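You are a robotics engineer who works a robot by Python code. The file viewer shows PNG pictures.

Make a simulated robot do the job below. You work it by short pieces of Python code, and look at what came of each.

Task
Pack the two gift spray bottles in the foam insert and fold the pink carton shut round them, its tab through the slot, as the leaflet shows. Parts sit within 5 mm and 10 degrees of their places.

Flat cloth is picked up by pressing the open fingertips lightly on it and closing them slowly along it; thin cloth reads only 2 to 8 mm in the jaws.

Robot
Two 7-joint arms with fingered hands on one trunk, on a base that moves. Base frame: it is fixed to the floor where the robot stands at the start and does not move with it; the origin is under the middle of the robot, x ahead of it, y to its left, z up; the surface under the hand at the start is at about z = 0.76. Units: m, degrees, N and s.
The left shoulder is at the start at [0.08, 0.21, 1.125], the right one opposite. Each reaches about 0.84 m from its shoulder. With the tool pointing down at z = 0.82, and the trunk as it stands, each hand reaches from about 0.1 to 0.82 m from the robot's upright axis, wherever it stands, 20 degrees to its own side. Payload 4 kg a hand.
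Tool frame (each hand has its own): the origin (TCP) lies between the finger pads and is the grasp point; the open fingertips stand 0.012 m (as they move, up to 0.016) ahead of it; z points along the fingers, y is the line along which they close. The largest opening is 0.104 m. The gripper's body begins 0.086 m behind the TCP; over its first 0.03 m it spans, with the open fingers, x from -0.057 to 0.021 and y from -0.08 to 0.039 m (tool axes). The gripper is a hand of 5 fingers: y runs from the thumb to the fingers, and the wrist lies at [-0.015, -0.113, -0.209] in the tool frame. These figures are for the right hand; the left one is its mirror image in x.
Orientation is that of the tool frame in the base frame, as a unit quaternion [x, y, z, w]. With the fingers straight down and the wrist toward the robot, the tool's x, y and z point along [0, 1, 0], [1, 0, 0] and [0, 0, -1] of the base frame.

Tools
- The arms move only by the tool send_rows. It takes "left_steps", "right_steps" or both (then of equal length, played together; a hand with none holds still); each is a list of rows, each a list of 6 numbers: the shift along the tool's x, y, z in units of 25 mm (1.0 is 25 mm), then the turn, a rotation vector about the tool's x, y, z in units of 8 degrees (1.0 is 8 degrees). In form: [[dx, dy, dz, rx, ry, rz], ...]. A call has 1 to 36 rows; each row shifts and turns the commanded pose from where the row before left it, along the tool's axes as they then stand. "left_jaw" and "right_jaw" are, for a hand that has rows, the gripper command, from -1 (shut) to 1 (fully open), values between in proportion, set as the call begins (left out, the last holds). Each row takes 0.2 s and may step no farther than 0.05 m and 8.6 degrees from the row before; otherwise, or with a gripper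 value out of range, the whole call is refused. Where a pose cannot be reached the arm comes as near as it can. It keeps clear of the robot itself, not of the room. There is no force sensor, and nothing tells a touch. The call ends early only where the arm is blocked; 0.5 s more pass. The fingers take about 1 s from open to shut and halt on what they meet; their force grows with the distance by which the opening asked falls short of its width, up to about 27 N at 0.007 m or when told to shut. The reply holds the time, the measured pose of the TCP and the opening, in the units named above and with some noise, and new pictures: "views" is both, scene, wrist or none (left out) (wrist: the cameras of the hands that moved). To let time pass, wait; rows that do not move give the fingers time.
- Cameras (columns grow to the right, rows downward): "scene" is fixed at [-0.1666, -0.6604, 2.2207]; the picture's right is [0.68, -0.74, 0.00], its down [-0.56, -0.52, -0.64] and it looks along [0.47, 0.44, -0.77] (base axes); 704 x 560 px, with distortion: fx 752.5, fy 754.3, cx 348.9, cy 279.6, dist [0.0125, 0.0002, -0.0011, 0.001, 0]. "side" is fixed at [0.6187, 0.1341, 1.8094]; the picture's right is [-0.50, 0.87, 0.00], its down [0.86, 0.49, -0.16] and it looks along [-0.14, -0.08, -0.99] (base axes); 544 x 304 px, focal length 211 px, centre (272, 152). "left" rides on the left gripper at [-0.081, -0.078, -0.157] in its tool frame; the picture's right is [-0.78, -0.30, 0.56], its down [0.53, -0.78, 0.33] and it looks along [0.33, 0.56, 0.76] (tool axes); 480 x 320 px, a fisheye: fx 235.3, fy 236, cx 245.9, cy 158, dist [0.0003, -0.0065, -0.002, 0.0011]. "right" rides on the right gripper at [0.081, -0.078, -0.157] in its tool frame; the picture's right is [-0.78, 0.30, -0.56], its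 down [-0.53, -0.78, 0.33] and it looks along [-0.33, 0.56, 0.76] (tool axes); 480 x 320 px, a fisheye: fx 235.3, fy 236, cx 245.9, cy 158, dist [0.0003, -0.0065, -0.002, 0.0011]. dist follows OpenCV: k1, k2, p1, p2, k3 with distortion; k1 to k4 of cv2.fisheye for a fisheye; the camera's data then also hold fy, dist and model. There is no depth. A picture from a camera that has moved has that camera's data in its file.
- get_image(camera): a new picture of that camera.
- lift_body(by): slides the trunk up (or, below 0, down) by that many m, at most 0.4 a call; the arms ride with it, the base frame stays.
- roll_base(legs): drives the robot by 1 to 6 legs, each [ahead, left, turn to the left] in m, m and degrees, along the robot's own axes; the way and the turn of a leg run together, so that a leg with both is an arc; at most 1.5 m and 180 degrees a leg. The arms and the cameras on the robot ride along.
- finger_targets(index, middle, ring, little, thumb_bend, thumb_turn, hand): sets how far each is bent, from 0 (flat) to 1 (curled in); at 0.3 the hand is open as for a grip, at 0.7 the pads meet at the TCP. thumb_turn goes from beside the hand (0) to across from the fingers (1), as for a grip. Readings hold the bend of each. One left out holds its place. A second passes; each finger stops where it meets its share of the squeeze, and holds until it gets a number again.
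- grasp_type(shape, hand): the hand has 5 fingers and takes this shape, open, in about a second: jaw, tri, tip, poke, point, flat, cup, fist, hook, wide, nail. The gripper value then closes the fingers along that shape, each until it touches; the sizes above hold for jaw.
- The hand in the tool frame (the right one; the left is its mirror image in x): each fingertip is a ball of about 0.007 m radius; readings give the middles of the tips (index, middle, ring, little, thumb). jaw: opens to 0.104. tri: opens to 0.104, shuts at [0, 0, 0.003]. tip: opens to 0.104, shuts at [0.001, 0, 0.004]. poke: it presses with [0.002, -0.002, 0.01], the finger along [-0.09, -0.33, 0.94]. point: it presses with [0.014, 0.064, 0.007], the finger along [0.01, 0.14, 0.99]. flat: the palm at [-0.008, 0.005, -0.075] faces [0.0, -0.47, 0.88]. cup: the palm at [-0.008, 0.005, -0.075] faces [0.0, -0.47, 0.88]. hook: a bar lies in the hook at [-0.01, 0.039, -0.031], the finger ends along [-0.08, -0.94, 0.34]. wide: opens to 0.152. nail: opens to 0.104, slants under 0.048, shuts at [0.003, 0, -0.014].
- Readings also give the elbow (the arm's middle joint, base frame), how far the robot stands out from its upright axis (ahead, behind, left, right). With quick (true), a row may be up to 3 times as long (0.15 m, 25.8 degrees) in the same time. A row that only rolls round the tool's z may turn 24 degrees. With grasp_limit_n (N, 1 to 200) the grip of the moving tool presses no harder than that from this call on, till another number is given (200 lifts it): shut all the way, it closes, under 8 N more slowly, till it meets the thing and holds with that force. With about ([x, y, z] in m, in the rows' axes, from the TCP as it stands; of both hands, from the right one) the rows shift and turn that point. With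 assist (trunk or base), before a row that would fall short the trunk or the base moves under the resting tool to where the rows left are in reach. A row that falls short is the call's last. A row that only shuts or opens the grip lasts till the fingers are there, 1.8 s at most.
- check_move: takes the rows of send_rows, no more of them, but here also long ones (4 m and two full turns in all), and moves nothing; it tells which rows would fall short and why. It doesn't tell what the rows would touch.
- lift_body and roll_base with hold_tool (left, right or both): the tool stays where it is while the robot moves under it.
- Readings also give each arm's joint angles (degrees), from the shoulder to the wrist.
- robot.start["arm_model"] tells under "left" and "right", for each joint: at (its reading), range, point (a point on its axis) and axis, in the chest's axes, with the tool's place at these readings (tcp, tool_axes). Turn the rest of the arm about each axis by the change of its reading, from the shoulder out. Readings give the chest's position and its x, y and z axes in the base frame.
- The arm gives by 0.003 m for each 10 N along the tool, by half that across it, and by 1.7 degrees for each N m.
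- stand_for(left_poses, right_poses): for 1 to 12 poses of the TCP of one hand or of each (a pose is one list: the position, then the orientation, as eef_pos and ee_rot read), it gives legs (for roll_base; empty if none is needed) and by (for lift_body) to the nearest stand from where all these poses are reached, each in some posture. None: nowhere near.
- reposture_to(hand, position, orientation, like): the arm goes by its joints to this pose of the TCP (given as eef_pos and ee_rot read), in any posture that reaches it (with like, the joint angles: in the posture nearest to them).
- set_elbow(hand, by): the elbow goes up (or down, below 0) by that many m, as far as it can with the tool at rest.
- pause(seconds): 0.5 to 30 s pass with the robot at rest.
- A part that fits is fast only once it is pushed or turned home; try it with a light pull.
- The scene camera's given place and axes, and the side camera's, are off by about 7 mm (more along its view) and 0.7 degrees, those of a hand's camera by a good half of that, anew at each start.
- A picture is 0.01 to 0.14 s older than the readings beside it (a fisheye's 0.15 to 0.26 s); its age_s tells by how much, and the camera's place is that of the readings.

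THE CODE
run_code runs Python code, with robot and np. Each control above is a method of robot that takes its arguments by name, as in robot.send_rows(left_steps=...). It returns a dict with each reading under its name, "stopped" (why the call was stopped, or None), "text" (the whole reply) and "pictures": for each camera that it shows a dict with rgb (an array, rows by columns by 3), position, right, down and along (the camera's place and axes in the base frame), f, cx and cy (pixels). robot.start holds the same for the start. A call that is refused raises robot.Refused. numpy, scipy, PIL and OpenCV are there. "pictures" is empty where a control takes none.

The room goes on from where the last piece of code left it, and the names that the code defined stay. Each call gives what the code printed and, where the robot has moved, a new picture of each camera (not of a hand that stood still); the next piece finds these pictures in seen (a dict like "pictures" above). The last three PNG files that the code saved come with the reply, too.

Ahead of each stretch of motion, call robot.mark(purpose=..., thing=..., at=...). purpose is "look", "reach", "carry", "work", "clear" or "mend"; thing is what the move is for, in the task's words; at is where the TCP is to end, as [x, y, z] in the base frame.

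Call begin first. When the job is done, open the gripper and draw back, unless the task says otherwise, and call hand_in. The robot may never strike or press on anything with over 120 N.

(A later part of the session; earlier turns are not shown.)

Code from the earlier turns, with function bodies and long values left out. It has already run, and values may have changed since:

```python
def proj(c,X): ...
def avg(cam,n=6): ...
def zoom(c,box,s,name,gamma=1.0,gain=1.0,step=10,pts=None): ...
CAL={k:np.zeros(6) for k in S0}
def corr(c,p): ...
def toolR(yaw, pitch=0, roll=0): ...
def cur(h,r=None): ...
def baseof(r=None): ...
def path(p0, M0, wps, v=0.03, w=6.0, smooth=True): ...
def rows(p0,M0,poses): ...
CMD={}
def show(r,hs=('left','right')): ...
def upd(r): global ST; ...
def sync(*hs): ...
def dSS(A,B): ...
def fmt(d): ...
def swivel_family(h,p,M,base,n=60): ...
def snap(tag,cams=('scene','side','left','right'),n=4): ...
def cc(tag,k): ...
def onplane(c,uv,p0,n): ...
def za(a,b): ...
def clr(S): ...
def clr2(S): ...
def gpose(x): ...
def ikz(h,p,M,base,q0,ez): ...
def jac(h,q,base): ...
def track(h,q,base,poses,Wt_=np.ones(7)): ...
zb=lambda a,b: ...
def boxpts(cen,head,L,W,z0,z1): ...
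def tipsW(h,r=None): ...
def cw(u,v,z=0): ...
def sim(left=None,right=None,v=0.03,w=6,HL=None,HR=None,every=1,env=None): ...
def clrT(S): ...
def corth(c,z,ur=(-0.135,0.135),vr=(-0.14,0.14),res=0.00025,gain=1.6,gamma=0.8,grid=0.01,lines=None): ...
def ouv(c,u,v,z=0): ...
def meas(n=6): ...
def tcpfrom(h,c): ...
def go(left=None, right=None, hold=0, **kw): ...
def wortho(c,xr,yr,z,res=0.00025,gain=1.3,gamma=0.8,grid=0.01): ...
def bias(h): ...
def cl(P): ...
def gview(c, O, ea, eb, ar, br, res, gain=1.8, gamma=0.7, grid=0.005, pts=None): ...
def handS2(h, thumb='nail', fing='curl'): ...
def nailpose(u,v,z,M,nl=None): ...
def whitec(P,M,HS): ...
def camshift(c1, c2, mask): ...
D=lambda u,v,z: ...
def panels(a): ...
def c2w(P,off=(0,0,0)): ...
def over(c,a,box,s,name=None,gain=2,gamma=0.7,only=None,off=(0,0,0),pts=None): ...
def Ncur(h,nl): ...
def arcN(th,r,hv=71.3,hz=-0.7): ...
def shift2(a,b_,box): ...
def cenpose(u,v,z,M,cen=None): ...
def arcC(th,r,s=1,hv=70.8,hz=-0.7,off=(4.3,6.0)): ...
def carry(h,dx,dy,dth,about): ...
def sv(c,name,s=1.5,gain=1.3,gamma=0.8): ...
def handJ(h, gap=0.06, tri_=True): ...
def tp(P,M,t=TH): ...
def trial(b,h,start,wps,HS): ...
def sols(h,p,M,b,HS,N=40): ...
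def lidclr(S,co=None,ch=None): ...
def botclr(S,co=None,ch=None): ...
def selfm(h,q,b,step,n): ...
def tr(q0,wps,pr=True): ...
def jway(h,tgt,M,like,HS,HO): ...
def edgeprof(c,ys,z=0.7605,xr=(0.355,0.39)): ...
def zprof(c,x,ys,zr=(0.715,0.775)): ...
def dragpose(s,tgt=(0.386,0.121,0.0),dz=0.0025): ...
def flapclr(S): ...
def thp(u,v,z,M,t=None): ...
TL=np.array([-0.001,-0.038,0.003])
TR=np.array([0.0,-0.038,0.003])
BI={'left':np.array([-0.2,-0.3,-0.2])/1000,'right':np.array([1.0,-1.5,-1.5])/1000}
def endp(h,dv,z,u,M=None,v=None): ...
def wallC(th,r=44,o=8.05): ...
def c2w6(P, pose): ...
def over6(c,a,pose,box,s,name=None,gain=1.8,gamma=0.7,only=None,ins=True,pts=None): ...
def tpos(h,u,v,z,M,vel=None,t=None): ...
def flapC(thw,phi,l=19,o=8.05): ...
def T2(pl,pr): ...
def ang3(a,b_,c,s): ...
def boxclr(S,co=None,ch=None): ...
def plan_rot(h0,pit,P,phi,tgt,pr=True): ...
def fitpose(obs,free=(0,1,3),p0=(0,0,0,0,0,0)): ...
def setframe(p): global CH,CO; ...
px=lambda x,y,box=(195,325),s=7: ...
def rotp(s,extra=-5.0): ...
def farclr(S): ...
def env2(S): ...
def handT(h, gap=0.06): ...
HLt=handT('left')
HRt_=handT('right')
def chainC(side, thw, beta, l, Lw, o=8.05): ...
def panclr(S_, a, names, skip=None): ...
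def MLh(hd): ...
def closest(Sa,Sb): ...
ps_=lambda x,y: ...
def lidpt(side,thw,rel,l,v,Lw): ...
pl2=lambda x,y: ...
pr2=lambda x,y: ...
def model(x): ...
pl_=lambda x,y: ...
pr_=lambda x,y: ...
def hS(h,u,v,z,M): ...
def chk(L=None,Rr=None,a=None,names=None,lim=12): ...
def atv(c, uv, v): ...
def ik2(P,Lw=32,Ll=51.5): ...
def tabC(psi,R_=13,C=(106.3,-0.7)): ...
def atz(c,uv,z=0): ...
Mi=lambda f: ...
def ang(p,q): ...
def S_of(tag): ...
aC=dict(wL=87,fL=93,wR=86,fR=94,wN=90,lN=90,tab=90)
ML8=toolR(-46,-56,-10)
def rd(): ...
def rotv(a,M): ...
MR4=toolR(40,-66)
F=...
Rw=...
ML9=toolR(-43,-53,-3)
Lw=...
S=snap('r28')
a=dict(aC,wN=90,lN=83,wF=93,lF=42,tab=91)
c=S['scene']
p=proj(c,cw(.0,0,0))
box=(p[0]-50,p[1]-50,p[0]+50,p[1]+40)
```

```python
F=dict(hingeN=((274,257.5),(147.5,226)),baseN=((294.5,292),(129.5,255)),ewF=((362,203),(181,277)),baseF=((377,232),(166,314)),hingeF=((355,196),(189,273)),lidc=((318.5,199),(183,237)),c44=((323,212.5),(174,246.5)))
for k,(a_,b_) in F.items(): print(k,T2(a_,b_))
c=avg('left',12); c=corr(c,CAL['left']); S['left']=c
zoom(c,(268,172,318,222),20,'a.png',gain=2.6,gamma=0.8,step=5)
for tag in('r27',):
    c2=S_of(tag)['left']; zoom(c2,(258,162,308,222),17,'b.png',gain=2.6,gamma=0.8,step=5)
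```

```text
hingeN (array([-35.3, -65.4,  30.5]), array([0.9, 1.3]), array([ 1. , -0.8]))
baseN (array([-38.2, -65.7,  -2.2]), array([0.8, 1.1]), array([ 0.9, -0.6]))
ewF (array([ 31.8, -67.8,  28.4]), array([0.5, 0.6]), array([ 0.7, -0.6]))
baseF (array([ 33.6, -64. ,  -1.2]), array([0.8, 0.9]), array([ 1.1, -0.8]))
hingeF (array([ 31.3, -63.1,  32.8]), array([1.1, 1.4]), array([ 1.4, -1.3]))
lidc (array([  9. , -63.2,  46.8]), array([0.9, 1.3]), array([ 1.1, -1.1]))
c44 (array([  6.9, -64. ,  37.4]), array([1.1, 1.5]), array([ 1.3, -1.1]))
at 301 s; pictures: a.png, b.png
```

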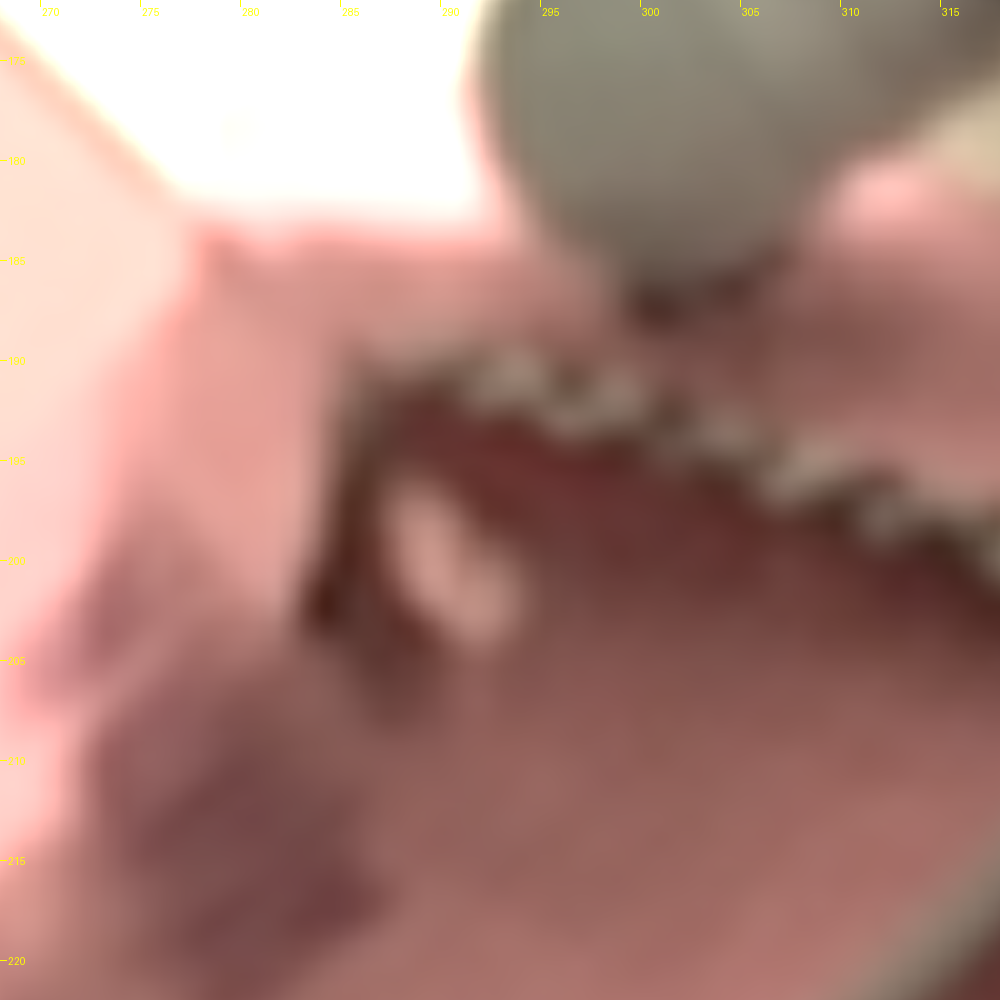

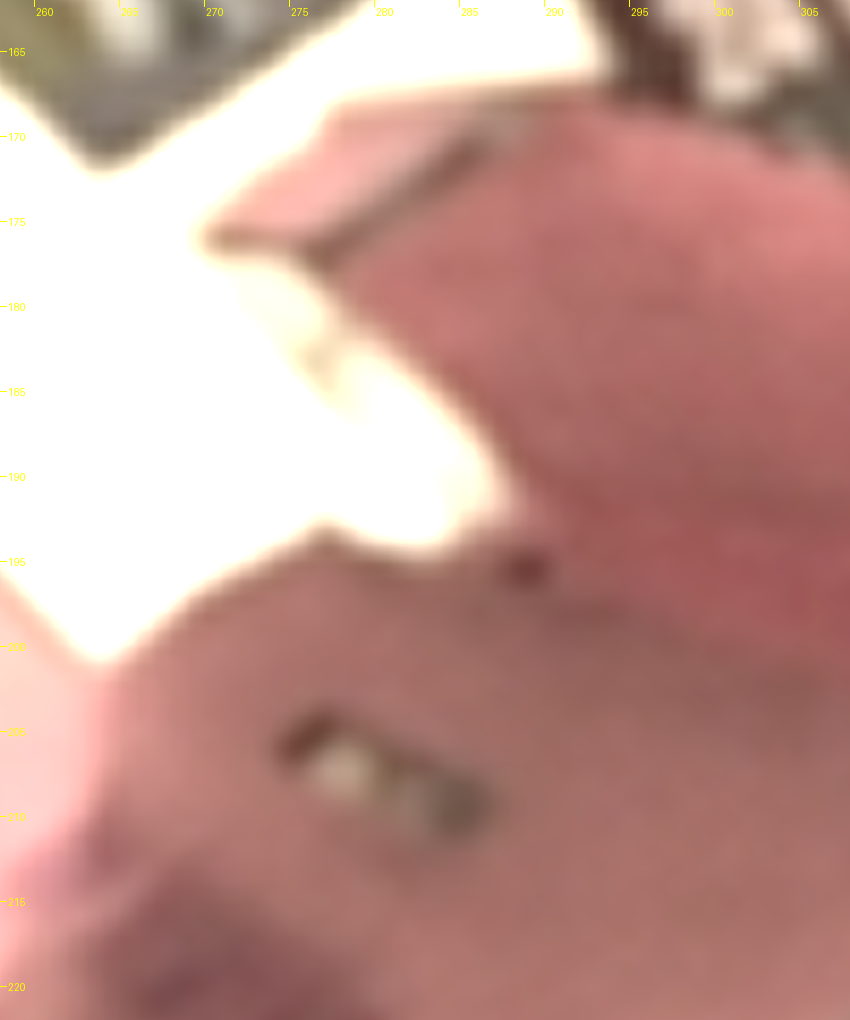

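```python
c=S['left']
for vv in(-12,-8,-4): print(vv,'tip',atv(c,(284,203.5),vv),'root',atv(c,(286.5,191),vv-5),'tip+',atv(c,(274.5,196.5),vv+24),'slot end',atv(c,(291.7,203),vv-7),'slot mid',atv(c,(289,198),vv+12))
print('cam',cl(c['position']).round(0))
a=dict(aC,wN=94,lN=77,wF=94,lF=54,tab=91)
over6(c,a,[-2,4,-0.7,2,0,0],(262,170,332,230),14,'a.png',ins=False,only=['lN','lN1','lF','tab'],gain=2.6,gamma=0.8)
```

```text
-12 tip [-10.4 -12.   43.2] root [ -3.2 -17.   52.3] tip+ [-14.  12.  47.] slot end [ -5.  -19.   41.9] slot mid [-3.8  0.  41.3]
-8 tip [-10.4  -8.   42. ] root [ -3.  -13.   51.3] tip+ [-14.  16.  46.] slot end [ -4.8 -15.   40.7] slot mid [-3.7  4.  40.1]
-4 tip [-10.3  -4.   40.8] root [-2.8 -9.  50.3] tip+ [-14.1  20.   45. ] slot end [ -4.7 -11.   39.4] slot mid [-3.5  8.  39. ]
cam [ -12. -204.  100.]
at 301 s; pictures: a.png
```

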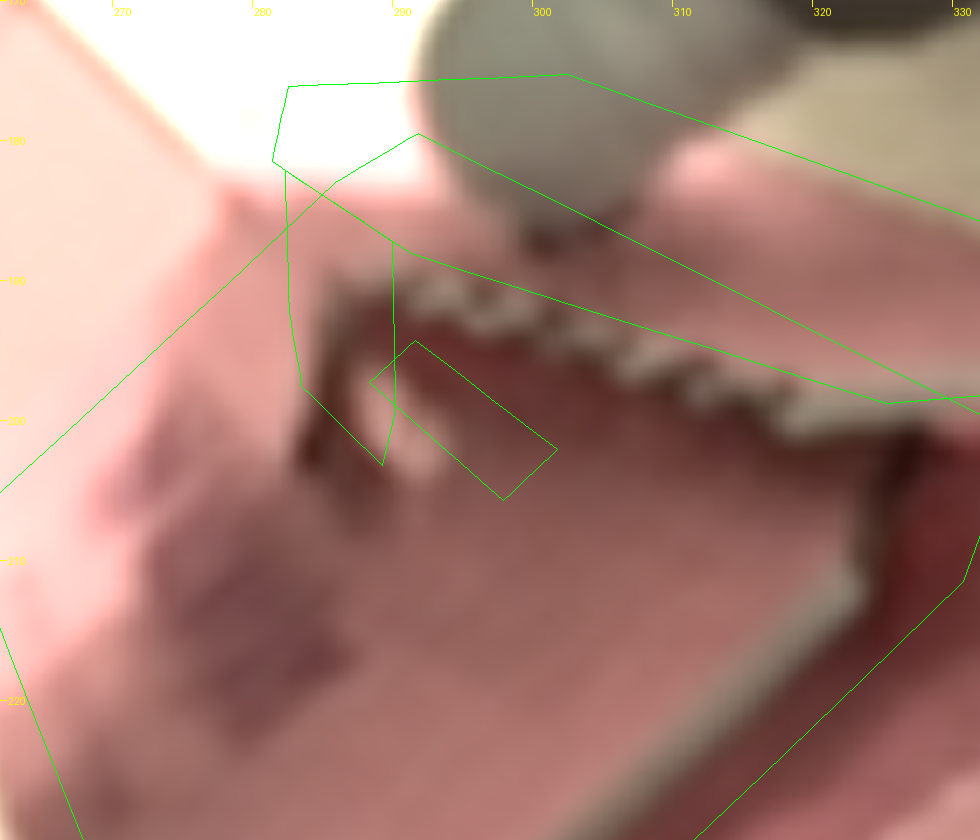

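```python
Rw=[tpos('right',15,-27,55,MR4,0.0013)]
Lw=[tpos('left',-37,-27,29.5,ML9,0.0013),tpos('left',-50,-26,29,ML9,0.003)]
robot.mark(purpose='work',thing='slot of the pink carton: bring it under the tab',at=Lw[-1][0].round(3).tolist())
go(left=Lw,right=Rw,hold=2,quiet=True); rd()
S=snap('r29',n=8)
zoom(S['left'],(262,165,342,235),13,'a.png',gain=2.4,gamma=0.8,step=5)
zoom(S['left'],(245,165,395,300),6.8,'b.png',gain=2.2,gamma=0.7)
zoom(S['right'],(115,190,295,320),5.8,'c.png',gain=2.2,gamma=0.7)
```

```text
left 9 rows; err mm [-0.1  0.1  2.7] deg [ 0.   0.2 -0.5]
right 9 rows; err mm [-1.1  2.7  2.6] deg [-0.3  0.1  0.1]
L [-51.2 -25.8  27.9] [-0.0001 -0.0388  0.0034] R [ 12.9 -25.7  57.9] [-0.0024 -0.036   0.0031]
at 303 s; pictures: scene, left, side, a.png, b.png, c.png
```

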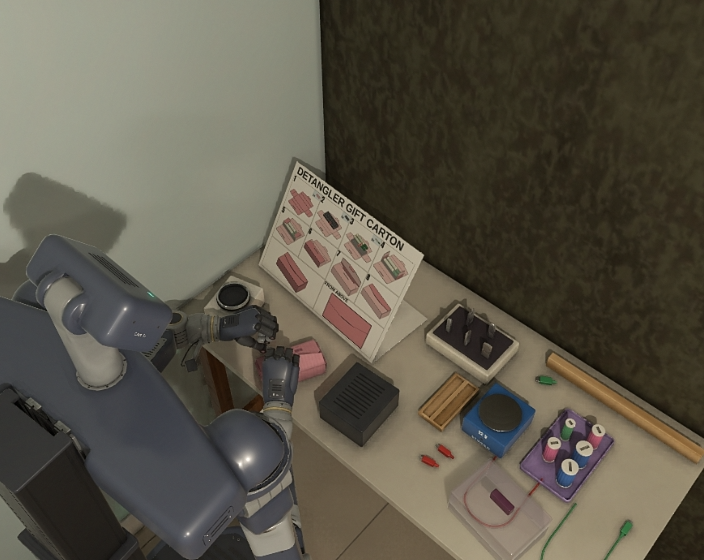

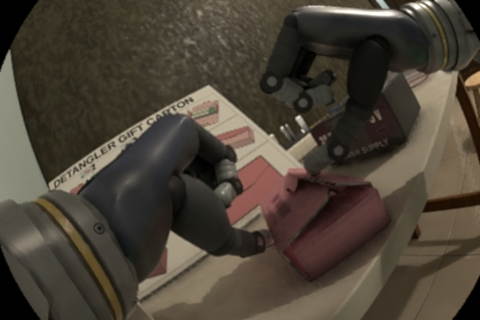

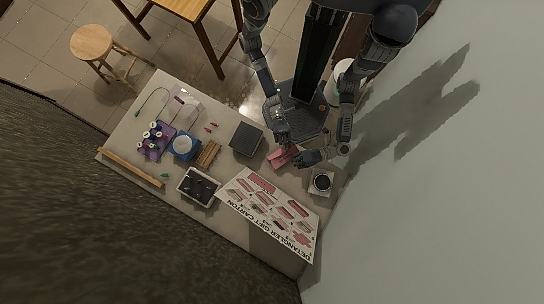

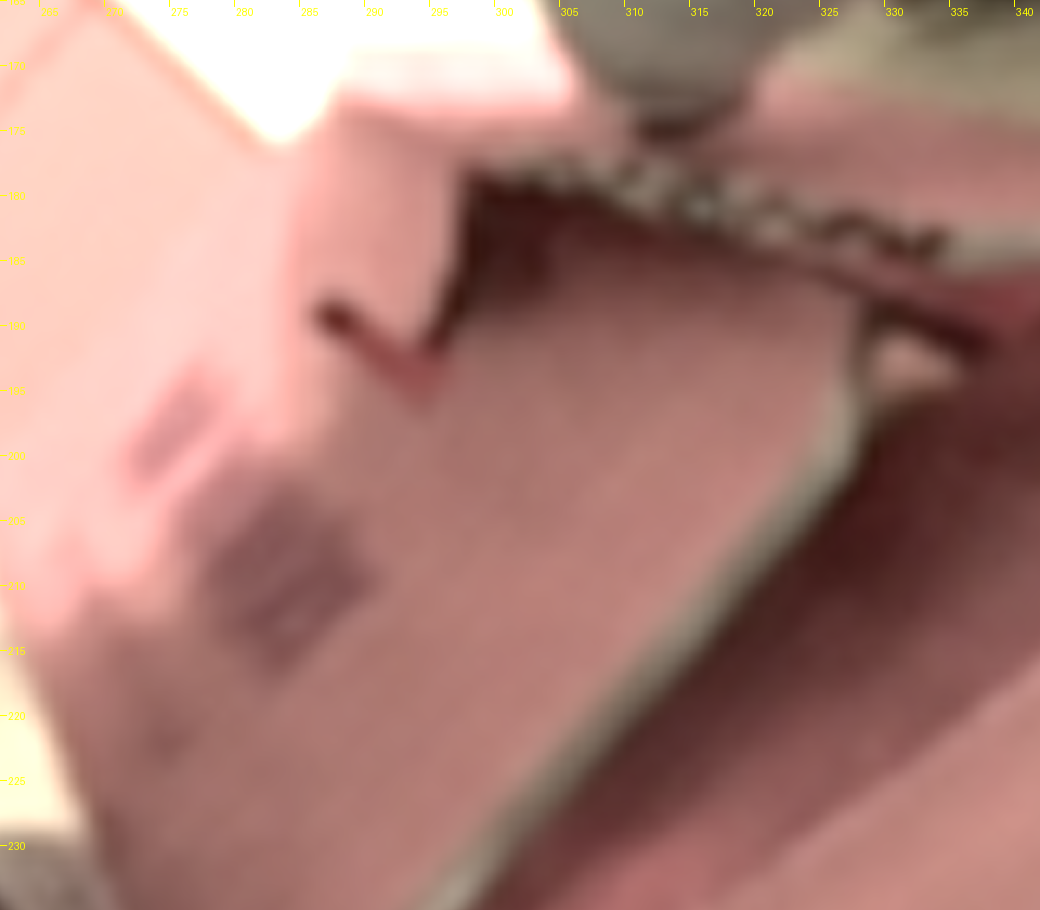

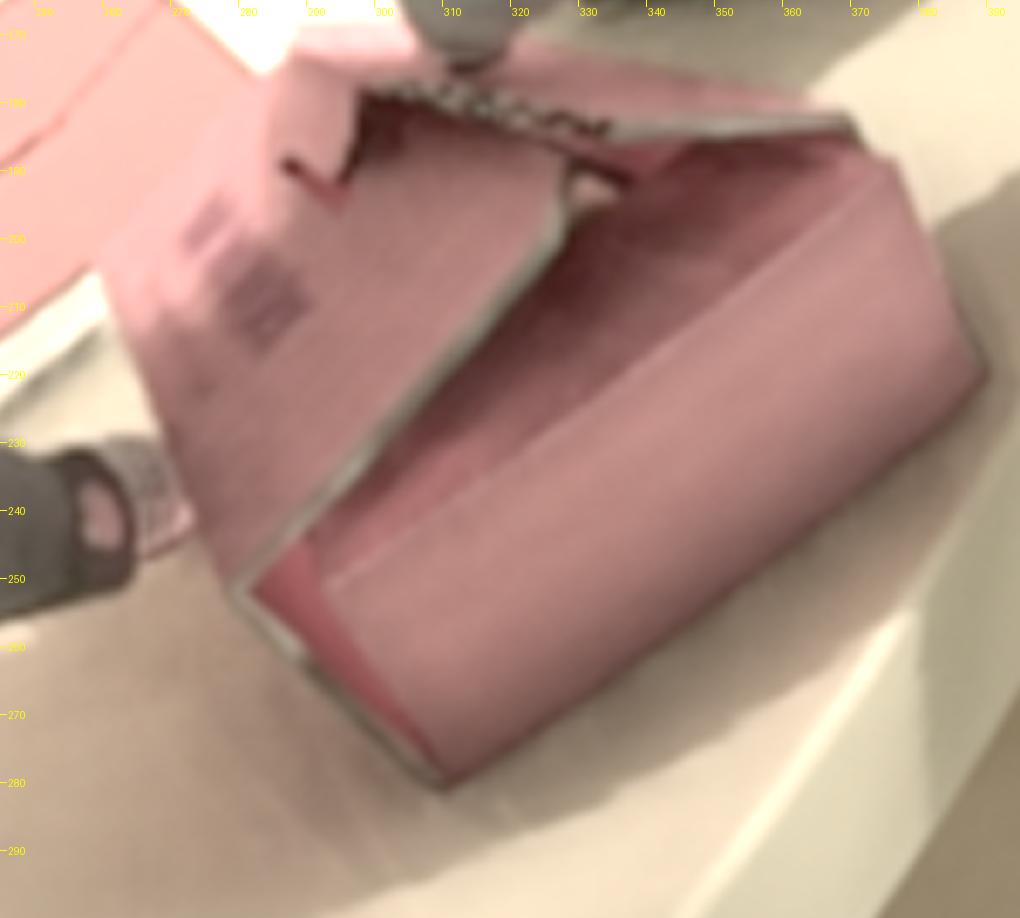

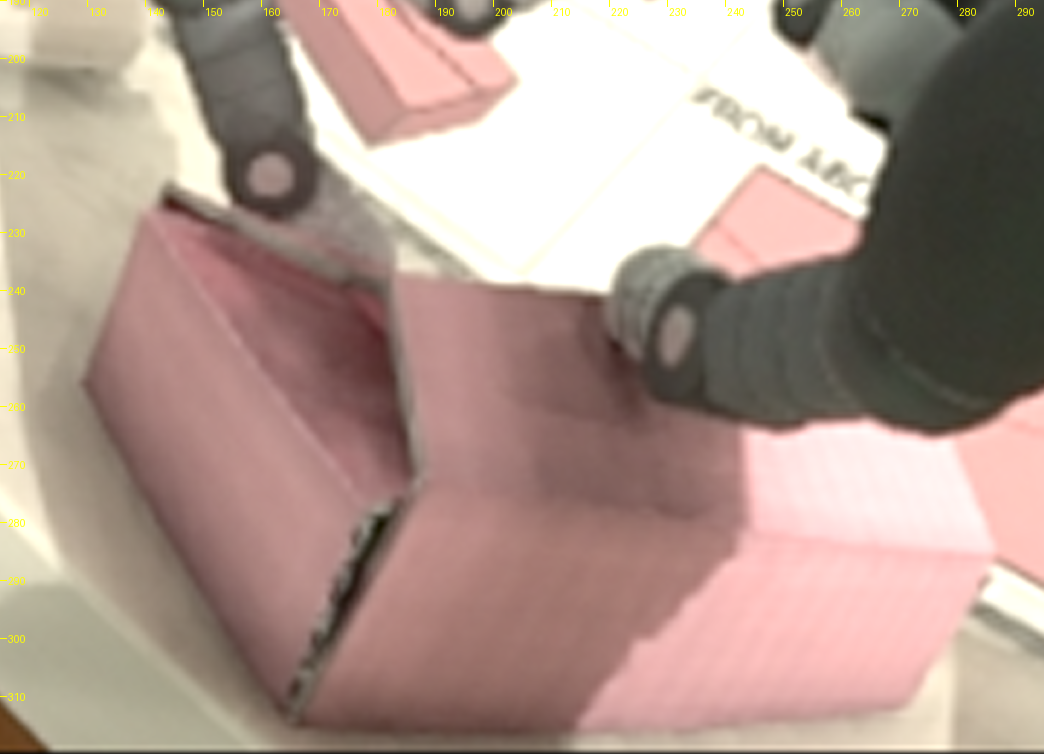

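```python
c=S['left']
for vv in(-10,-6): print(vv,'tip',atv(c,(294.7,192),vv),'root',atv(c,(298,178.5),vv-5),'tip+',atv(c,(287.5,187),vv+24),'slot -end',atv(c,(294.5,196),vv-7),'slot +end',atv(c,(286.5,189),vv+29))
F=dict(hingeN=((279.5,252),(144,223)),baseN=((310,281.5),(129.5,256)),baseF=((390.5,219.5),(165,314)),hingeF=((370,182.5),(187.5,273)),lidc=((334,184),(183,237)),c44=((327,201),(173,239)))
for k,(a_,b_) in F.items(): print(k,T2(a_,b_))
zoom(c,(278,170,312,204),28,'a.png',gain=2.0,gamma=0.9,step=5)
```

```text
-10 tip [-11.2 -10.   43.9] root [ -3.4 -15.   53.2] tip+ [-12.5  14.   45.1] slot -end [-13.6 -17.   43.1] slot +end [-14.1  19.   42.7]
-6 tip [-10.9  -6.   42.7] root [ -2.9 -11.   52.3] tip+ [-12.3  18.   44.1] slot -end [-13.3 -13.   41.9] slot +end [-13.8  23.   41.7]
hingeN (array([-43.6, -65. ,  29.6]), array([1.3, 1.8]), array([ 1.2, -1. ]))
baseN (array([-38.3, -65.2,  -3. ]), array([1. , 1.4]), array([ 1.1, -0.7]))
baseF (array([ 33.5, -63.6,  -1.8]), array([1.2, 1.3]), array([ 1.6, -1.2]))
hingeF (array([ 31.1, -63.1,  32.5]), array([1.3, 1.6]), array([ 1.6, -1.4]))
lidc (array([  8.6, -62.5,  47. ]), array([1.1, 1.5]), array([ 1.2, -1.2]))
c44 (array([ -0.7, -61.9,  40. ]), array([1.1, 1.6]), array([ 1.2, -1.2]))
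at 303 s; pictures: a.png
```

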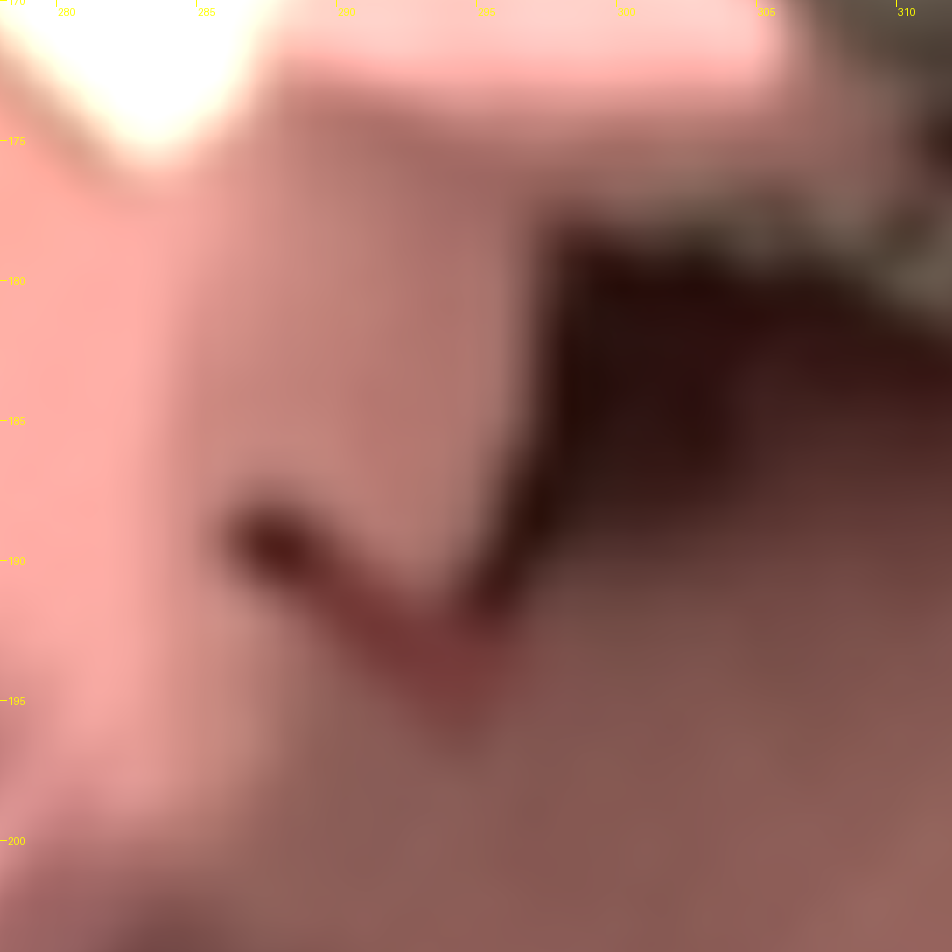

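```python
import inspect
rd()
S=snap('t0',n=3)
print(S.keys())
```

```text
L [-51.2 -25.8  27.9] [-0.0001 -0.0388  0.0034] R [ 12.9 -25.7  57.9] [-0.0024 -0.036   0.0031]
dict_keys(['scene', 'side', 'left', 'right'])
at 303 s; pictures: none, as the robot has not moved
```

```python
zoom(S['left'],(240,140,360,250),8,'a.png',gain=1.6,gamma=0.8)
zoom(S['right'],(120,100,360,300),4,'b.png',gain=1.6,gamma=0.8)
zoom(S['left'],(0,0,480,320),2,'c.png',gain=1.3,gamma=0.8,step=40)
print(cl(S['left']['position']),cl(S['right']['position']))
```

```text
[ -26.37232757 -201.6456678    98.08157966] [ 132.99863542 -162.7935719    84.81898654]
at 303 s; pictures: a.png, b.png, c.png
```

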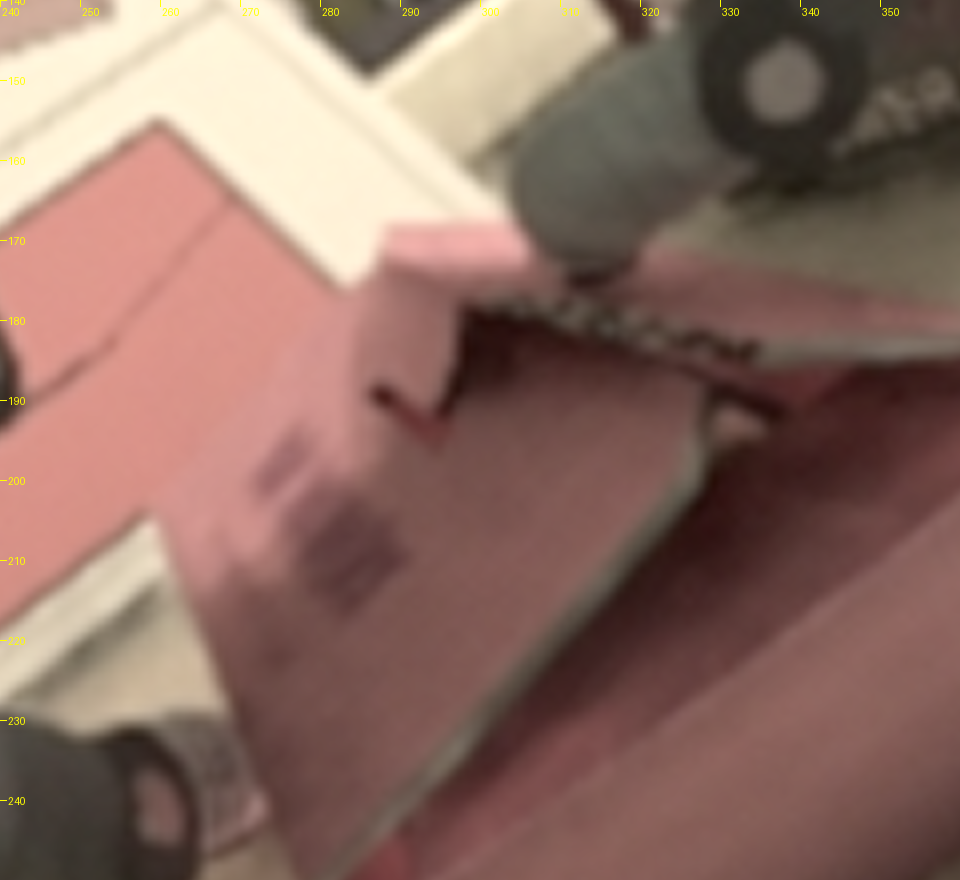

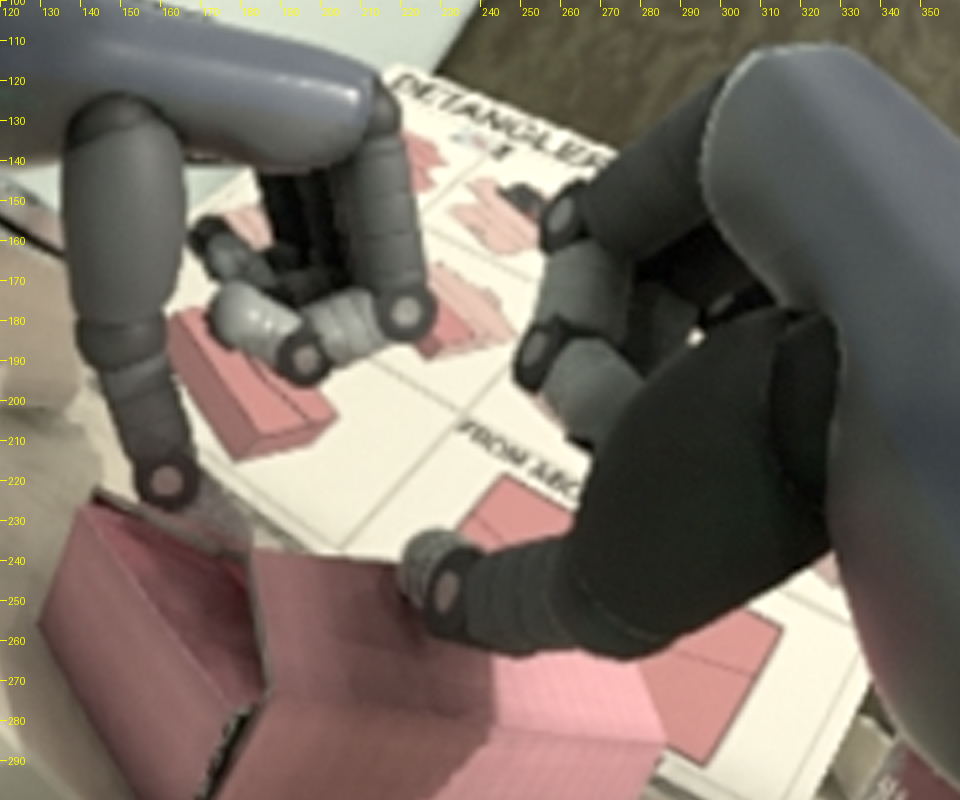

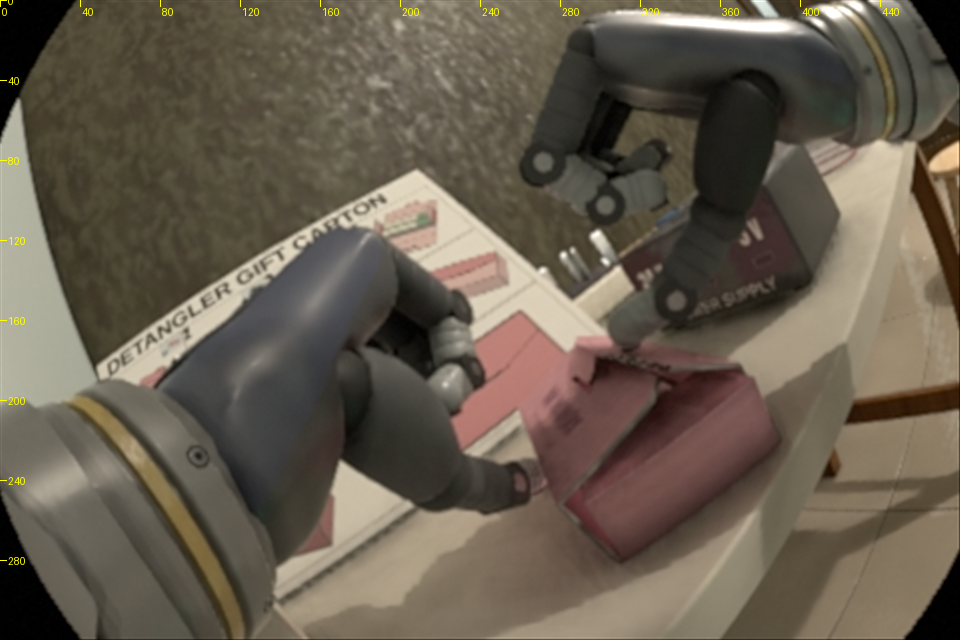

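```python
print(aC)
for k,P in panels(aC).items(): print(k,np.round(P,1).tolist())
```

```text
{'wL': 87, 'fL': 93, 'wR': 86, 'fR': 94, 'wN': 90, 'lN': 90, 'tab': 90}
wL [[-33.3, 71.2, -0.7], [-33.3, 72.8, 29.3], [33.3, 72.8, 29.3], [33.3, 71.2, -0.7]]
fL [[-33.3, 72.8, 29.3], [-27.8, 46.8, 29.3], [27.8, 46.8, 29.3], [33.3, 72.8, 29.3]]
wR [[-33.3, -72.0, -0.7], [-33.3, -74.1, 29.2], [33.3, -74.1, 29.2], [33.3, -72.0, -0.7]]
fR [[-33.3, -74.1, 29.2], [-27.8, -48.1, 29.2], [27.8, -48.1, 29.2], [33.3, -74.1, 29.2]]
wN [[-35.2, -71.4, -0.7], [-35.2, -71.4, 31.3], [-35.2, 70.6, 31.3], [-35.2, 70.6, -0.7]]
lN [[-35.2, -71.4, 31.3], [8.8, -71.4, 31.3], [16.3, -63.9, 31.3], [16.3, 63.1, 31.3], [8.8, 70.6, 31.3], [-35.2, 70.6, 31.3]]
lN1 [[-2.2, -19.4, 31.3], [2.2, -19.4, 31.3], [2.2, 18.6, 31.3], [-2.2, 18.6, 31.3]]
wF [[35.2, -71.4, -0.7], [70.2, -71.4, -0.7], [70.2, 70.6, -0.7], [35.2, 70.6, -0.7]]
lF [[70.2, -71.4, -0.7], [95.2, -71.4, -0.7], [105.8, -22.4, -0.7], [105.8, 21.6, -0.7], [95.2, 70.6, -0.7], [70.2, 70.6, -0.7]]
tab [[105.8, -17.4, -0.7], [105.8, -17.4, 9.3], [105.8, -13.4, 13.8], [105.8, 12.6, 13.8], [105.8, 16.6, 9.3], [105.8, 16.6, -0.7]]
base [[-35.2, -72.0, -0.7], [-35.2, 71.2, -0.7], [35.2, 71.2, -0.7], [35.2, -72.0, -0.7]]
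at 303 s; pictures: none, as the robot has not moved
```

```python
robot.mark(purpose='work',thing='tab through the slot',at=tpos('right',13.5,-27,51.5,MR4)[0].tolist())
go(right=[tpos('right',13.5,-27,51.5,MR4,0.0015)],left=[tpos('left',-48.5,-26,29,ML9,0.001)],hold=1,quiet=True)
rd(); S=snap('t1',n=4)
zoom(S['left'],(255,150,345,235),10,'a.png',gain=1.6,gamma=0.8)
zoom(S['right'],(120,200,300,320),5,'b.png',gain=1.8,gamma=0.8)
```

```text
left 4 rows; err mm [ 0.  -0.7  3.4] deg [ 0.   0.  -0.6]
right 4 rows; err mm [-1.7 -0.7  2.6] deg [-0.2  0.  -0.1]
L [-49.7 -24.9  28.9] [ 0.0006 -0.0384  0.0033] R [ 14.7 -25.8  54.7] [-0.0014 -0.0359  0.0026]
at 304 s; pictures: scene, side, a.png, b.png
```

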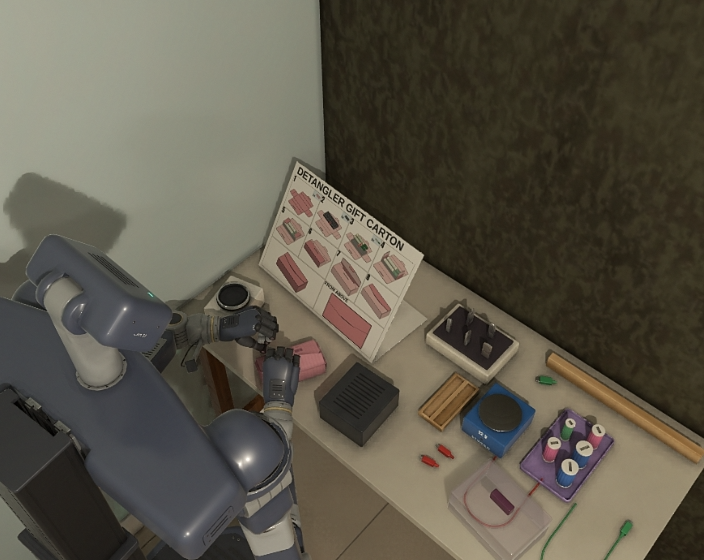

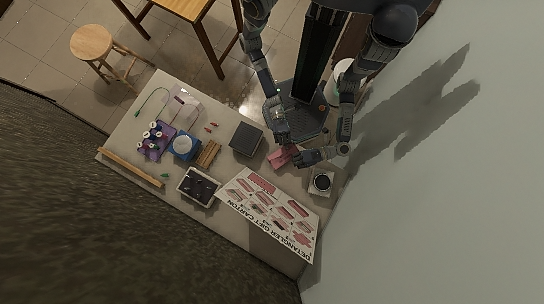

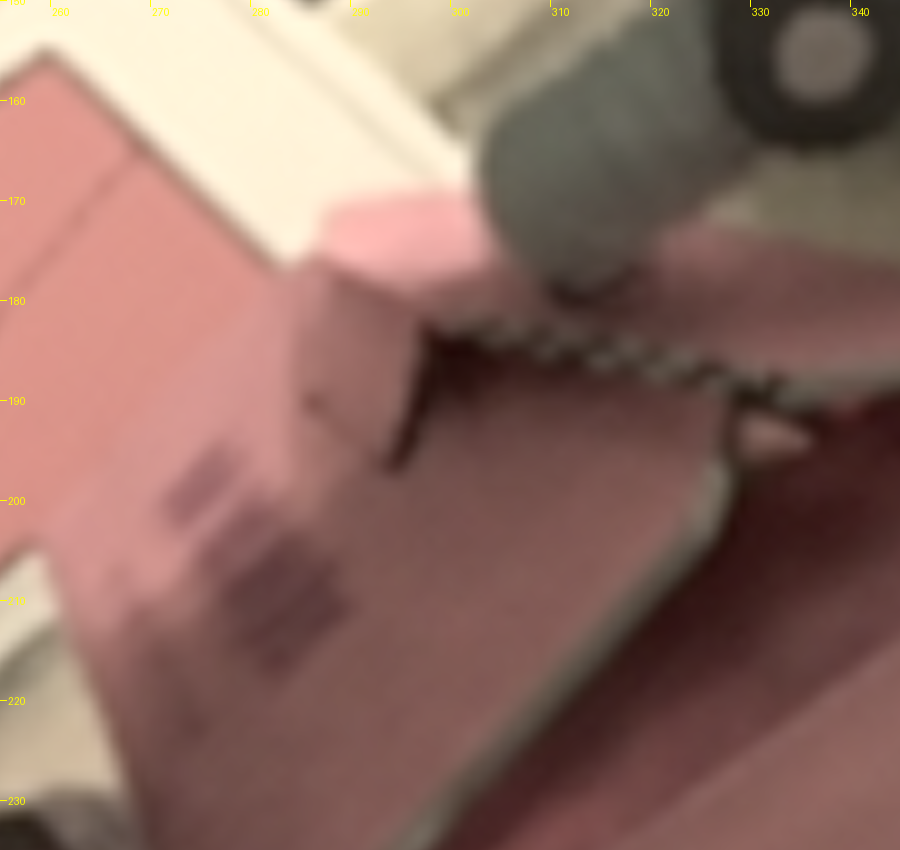

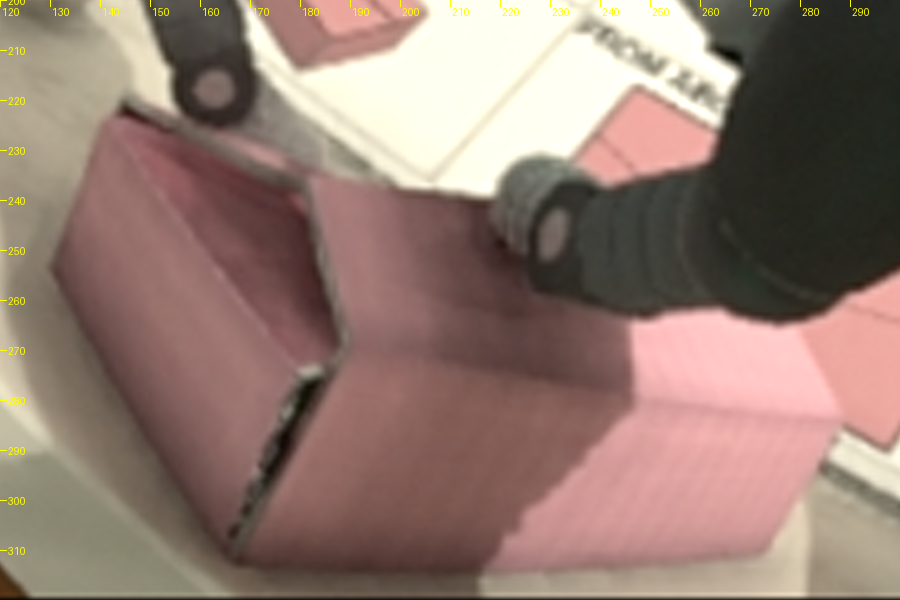

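```python
robot.mark(purpose='work',thing='tab through the slot',at=tpos('right',11,-27,47,MR4)[0].tolist())
go(right=[tpos('right',11,-27,47,MR4,0.0012)],left=[tpos('left',-43.5,-26,28,ML9,0.0012)],hold=1,quiet=True)
rd(); S=snap('t2',n=4)
zoom(S['left'],(255,150,345,235),10,'a.png',gain=1.6,gamma=0.8)
zoom(S['right'],(120,200,300,320),5,'b.png',gain=1.8,gamma=0.8)
zoom(S['left'],(230,130,410,300),5,'c.png',gain=1.6,gamma=0.8)
```

```text
left 6 rows; err mm [0.  0.5 4.7] deg [ 0.2 -0.1 -0.4]
right 6 rows; err mm [-1.7  0.7  3.4] deg [-0.3  0.1 -0.2]
L [-48.3 -24.5  29.7] [ 0.0033 -0.0379  0.003 ] R [ 10.3 -26.5  51.5] [-0.0012 -0.0352  0.0029]
at 306 s; pictures: scene, right, left, side, a.png, b.png, c.png
```

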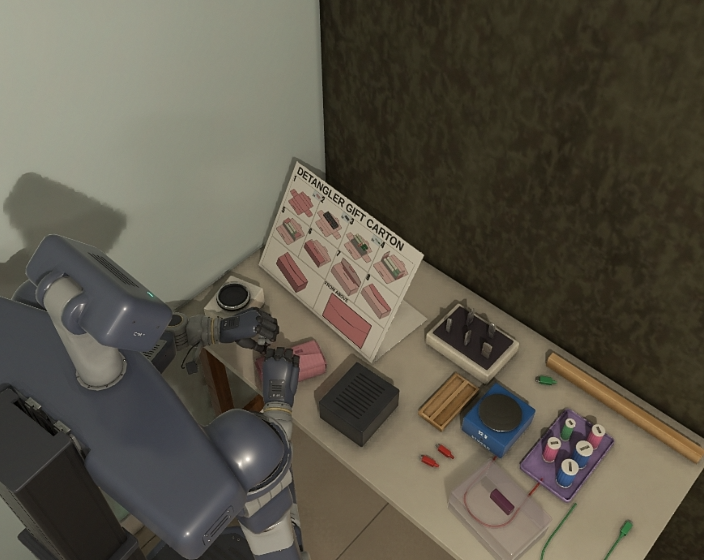

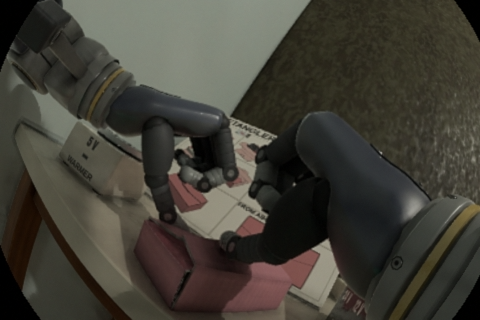

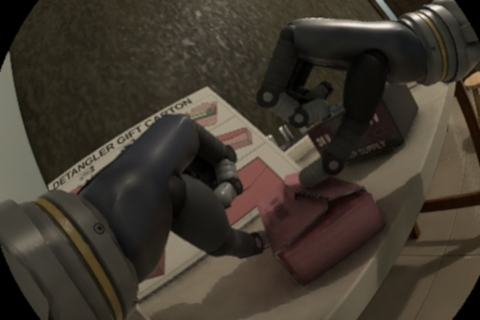

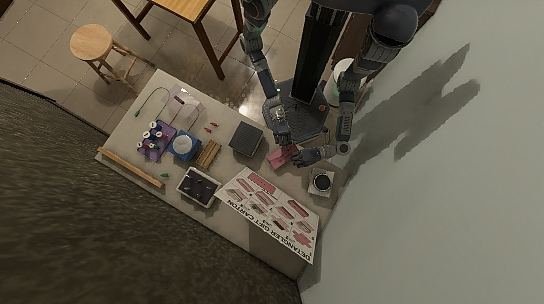

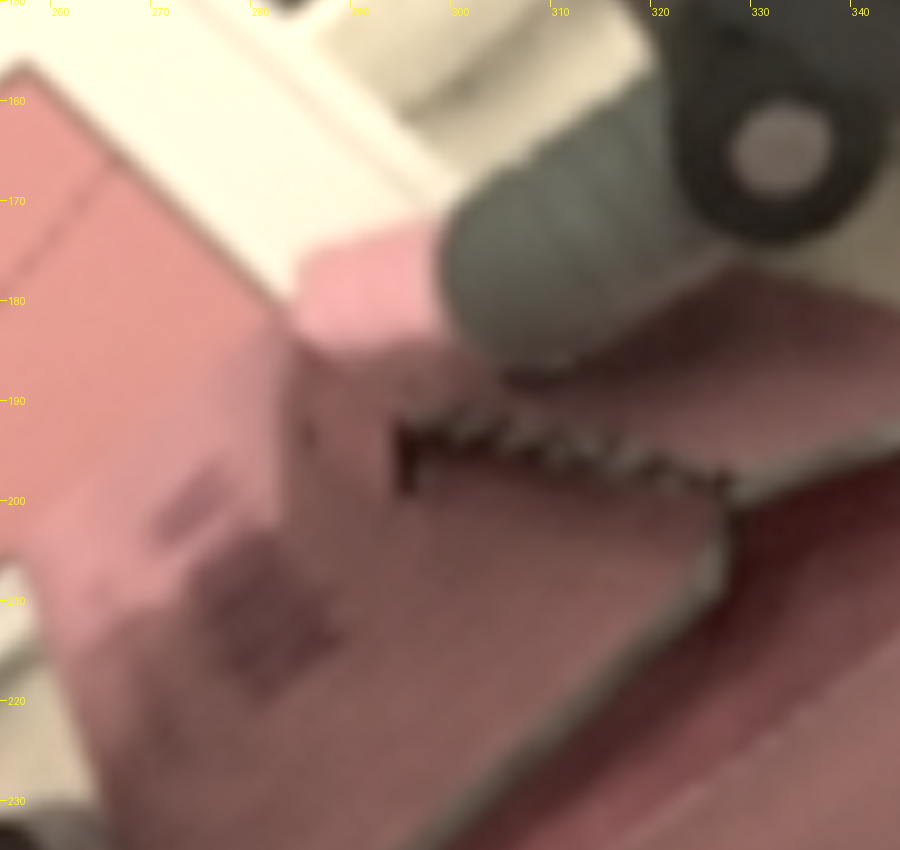

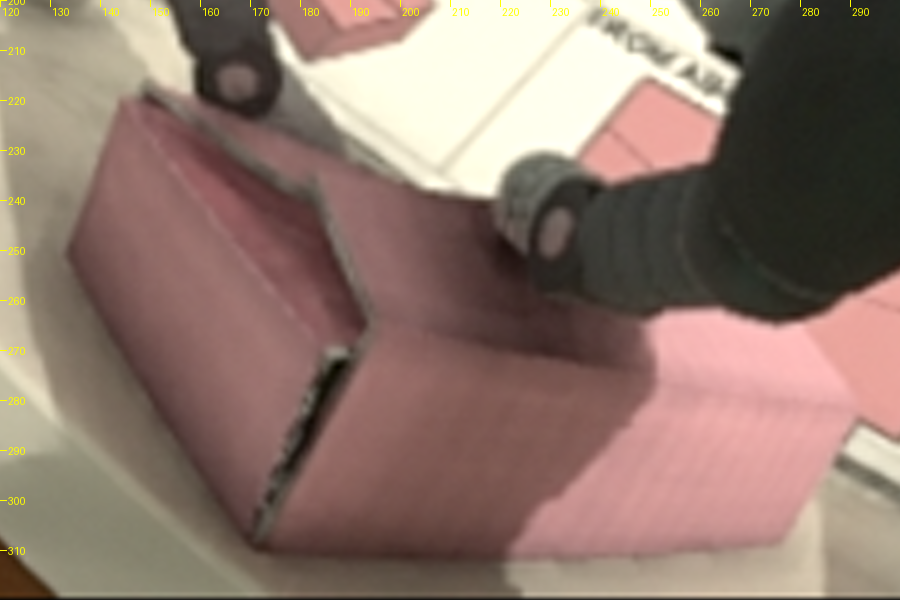

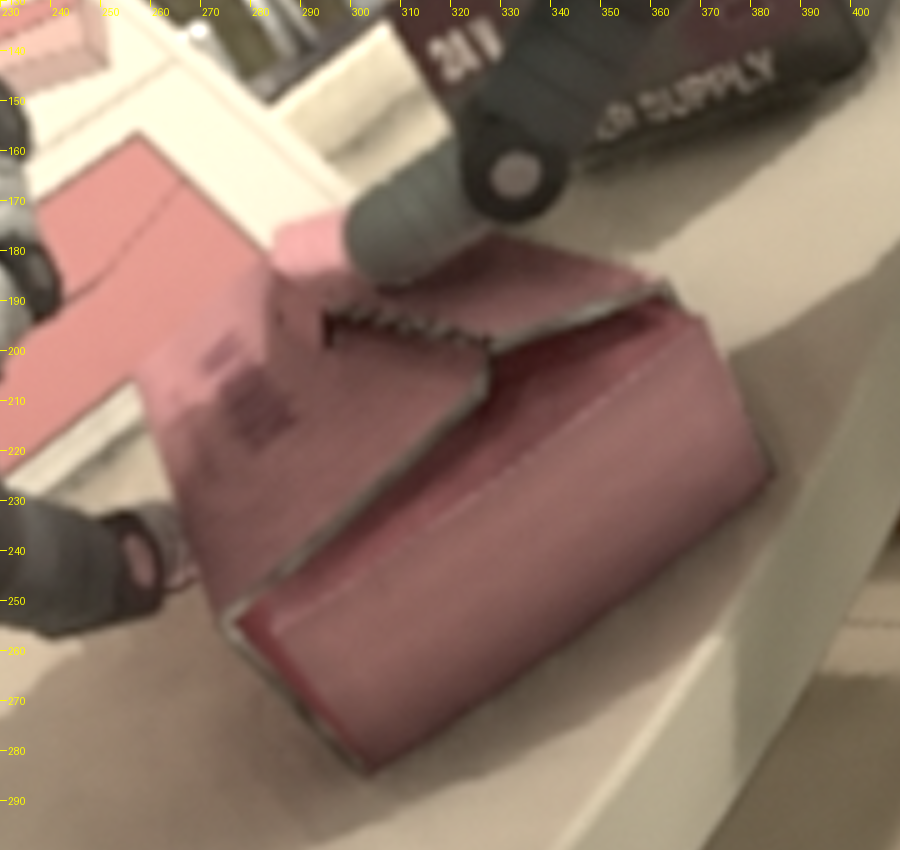

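```python
pts={'nw_top':((274.2,254),(149.3,216.5)),'endw_topN':((284.5,256),(144.5,219.5)),'footN':((303.5,284.5),(133,250.5)),'footF':((384.5,224),(172,309.5)),'fw_top':((362,187),(194,264)),'lid_corner':((327.5,199.5),(183,235)),'endw_topF':((370.5,193),(185,270.5))}
for k,(a,b) in pts.items(): print(k,T2(np.array(a),np.array(b)))
```

```text
nw_top (array([-40.8, -64.2,  31.1]), array([1. , 1.5]), array([ 1.1, -0.9]))
endw_topN (array([-35.4, -69.6,  28.6]), array([1.1, 1.6]), array([ 1.2, -0.9]))
footN (array([-36.8, -64.5,  -2. ]), array([1. , 1.3]), array([ 1.1, -0.7]))
footF (array([ 34.7, -61.9,  -1.6]), array([0.8, 1. ]), array([ 1.2, -0.8]))
fw_top (array([ 31.2, -62.4,  33.8]), array([1.2, 1.7]), array([ 1.7, -1.5]))
lid_corner (array([  6.7, -61.3,  41.3]), array([0.9, 1.4]), array([ 1.2, -1.1]))
endw_topF (array([ 32.8, -67.6,  28.8]), array([1.3, 1.7]), array([ 1.8, -1.5]))
at 306 s; pictures: none, as the robot has not moved
```

```python
robot.mark(purpose='work',thing='tab lid down, tab through the slot',at=tpos('right',8,-27,41,MR4)[0].tolist())
go(right=[tpos('right',8,-27,41,MR4,0.0014)],left=[tpos('left',-39.5,-26,26.5,ML9,0.001)],hold=1,quiet=True)
rd(); S=snap('t3',n=4)
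zoom(S['left'],(255,160,345,245),10,'a.png',gain=1.6,gamma=0.8)
zoom(S['right'],(120,200,300,320),5,'b.png',gain=1.8,gamma=0.8)
zoom(S['left'],(230,130,410,300),5,'c.png',gain=1.6,gamma=0.8)
```

```text
left 6 rows; err mm [-0.6  0.8  4.8] deg [ 0.2 -0.2 -0.3]
right 6 rows; err mm [-2.1  2.1  2.5] deg [-0.2  0.  -0.1]
L [-44.7 -25.5  27.6] [ 0.0035 -0.0386  0.0031] R [  6.3 -27.4  44.6] [-0.0012 -0.0352  0.0029]
at 307 s; pictures: scene, right, left, side, a.png, b.png, c.png
```

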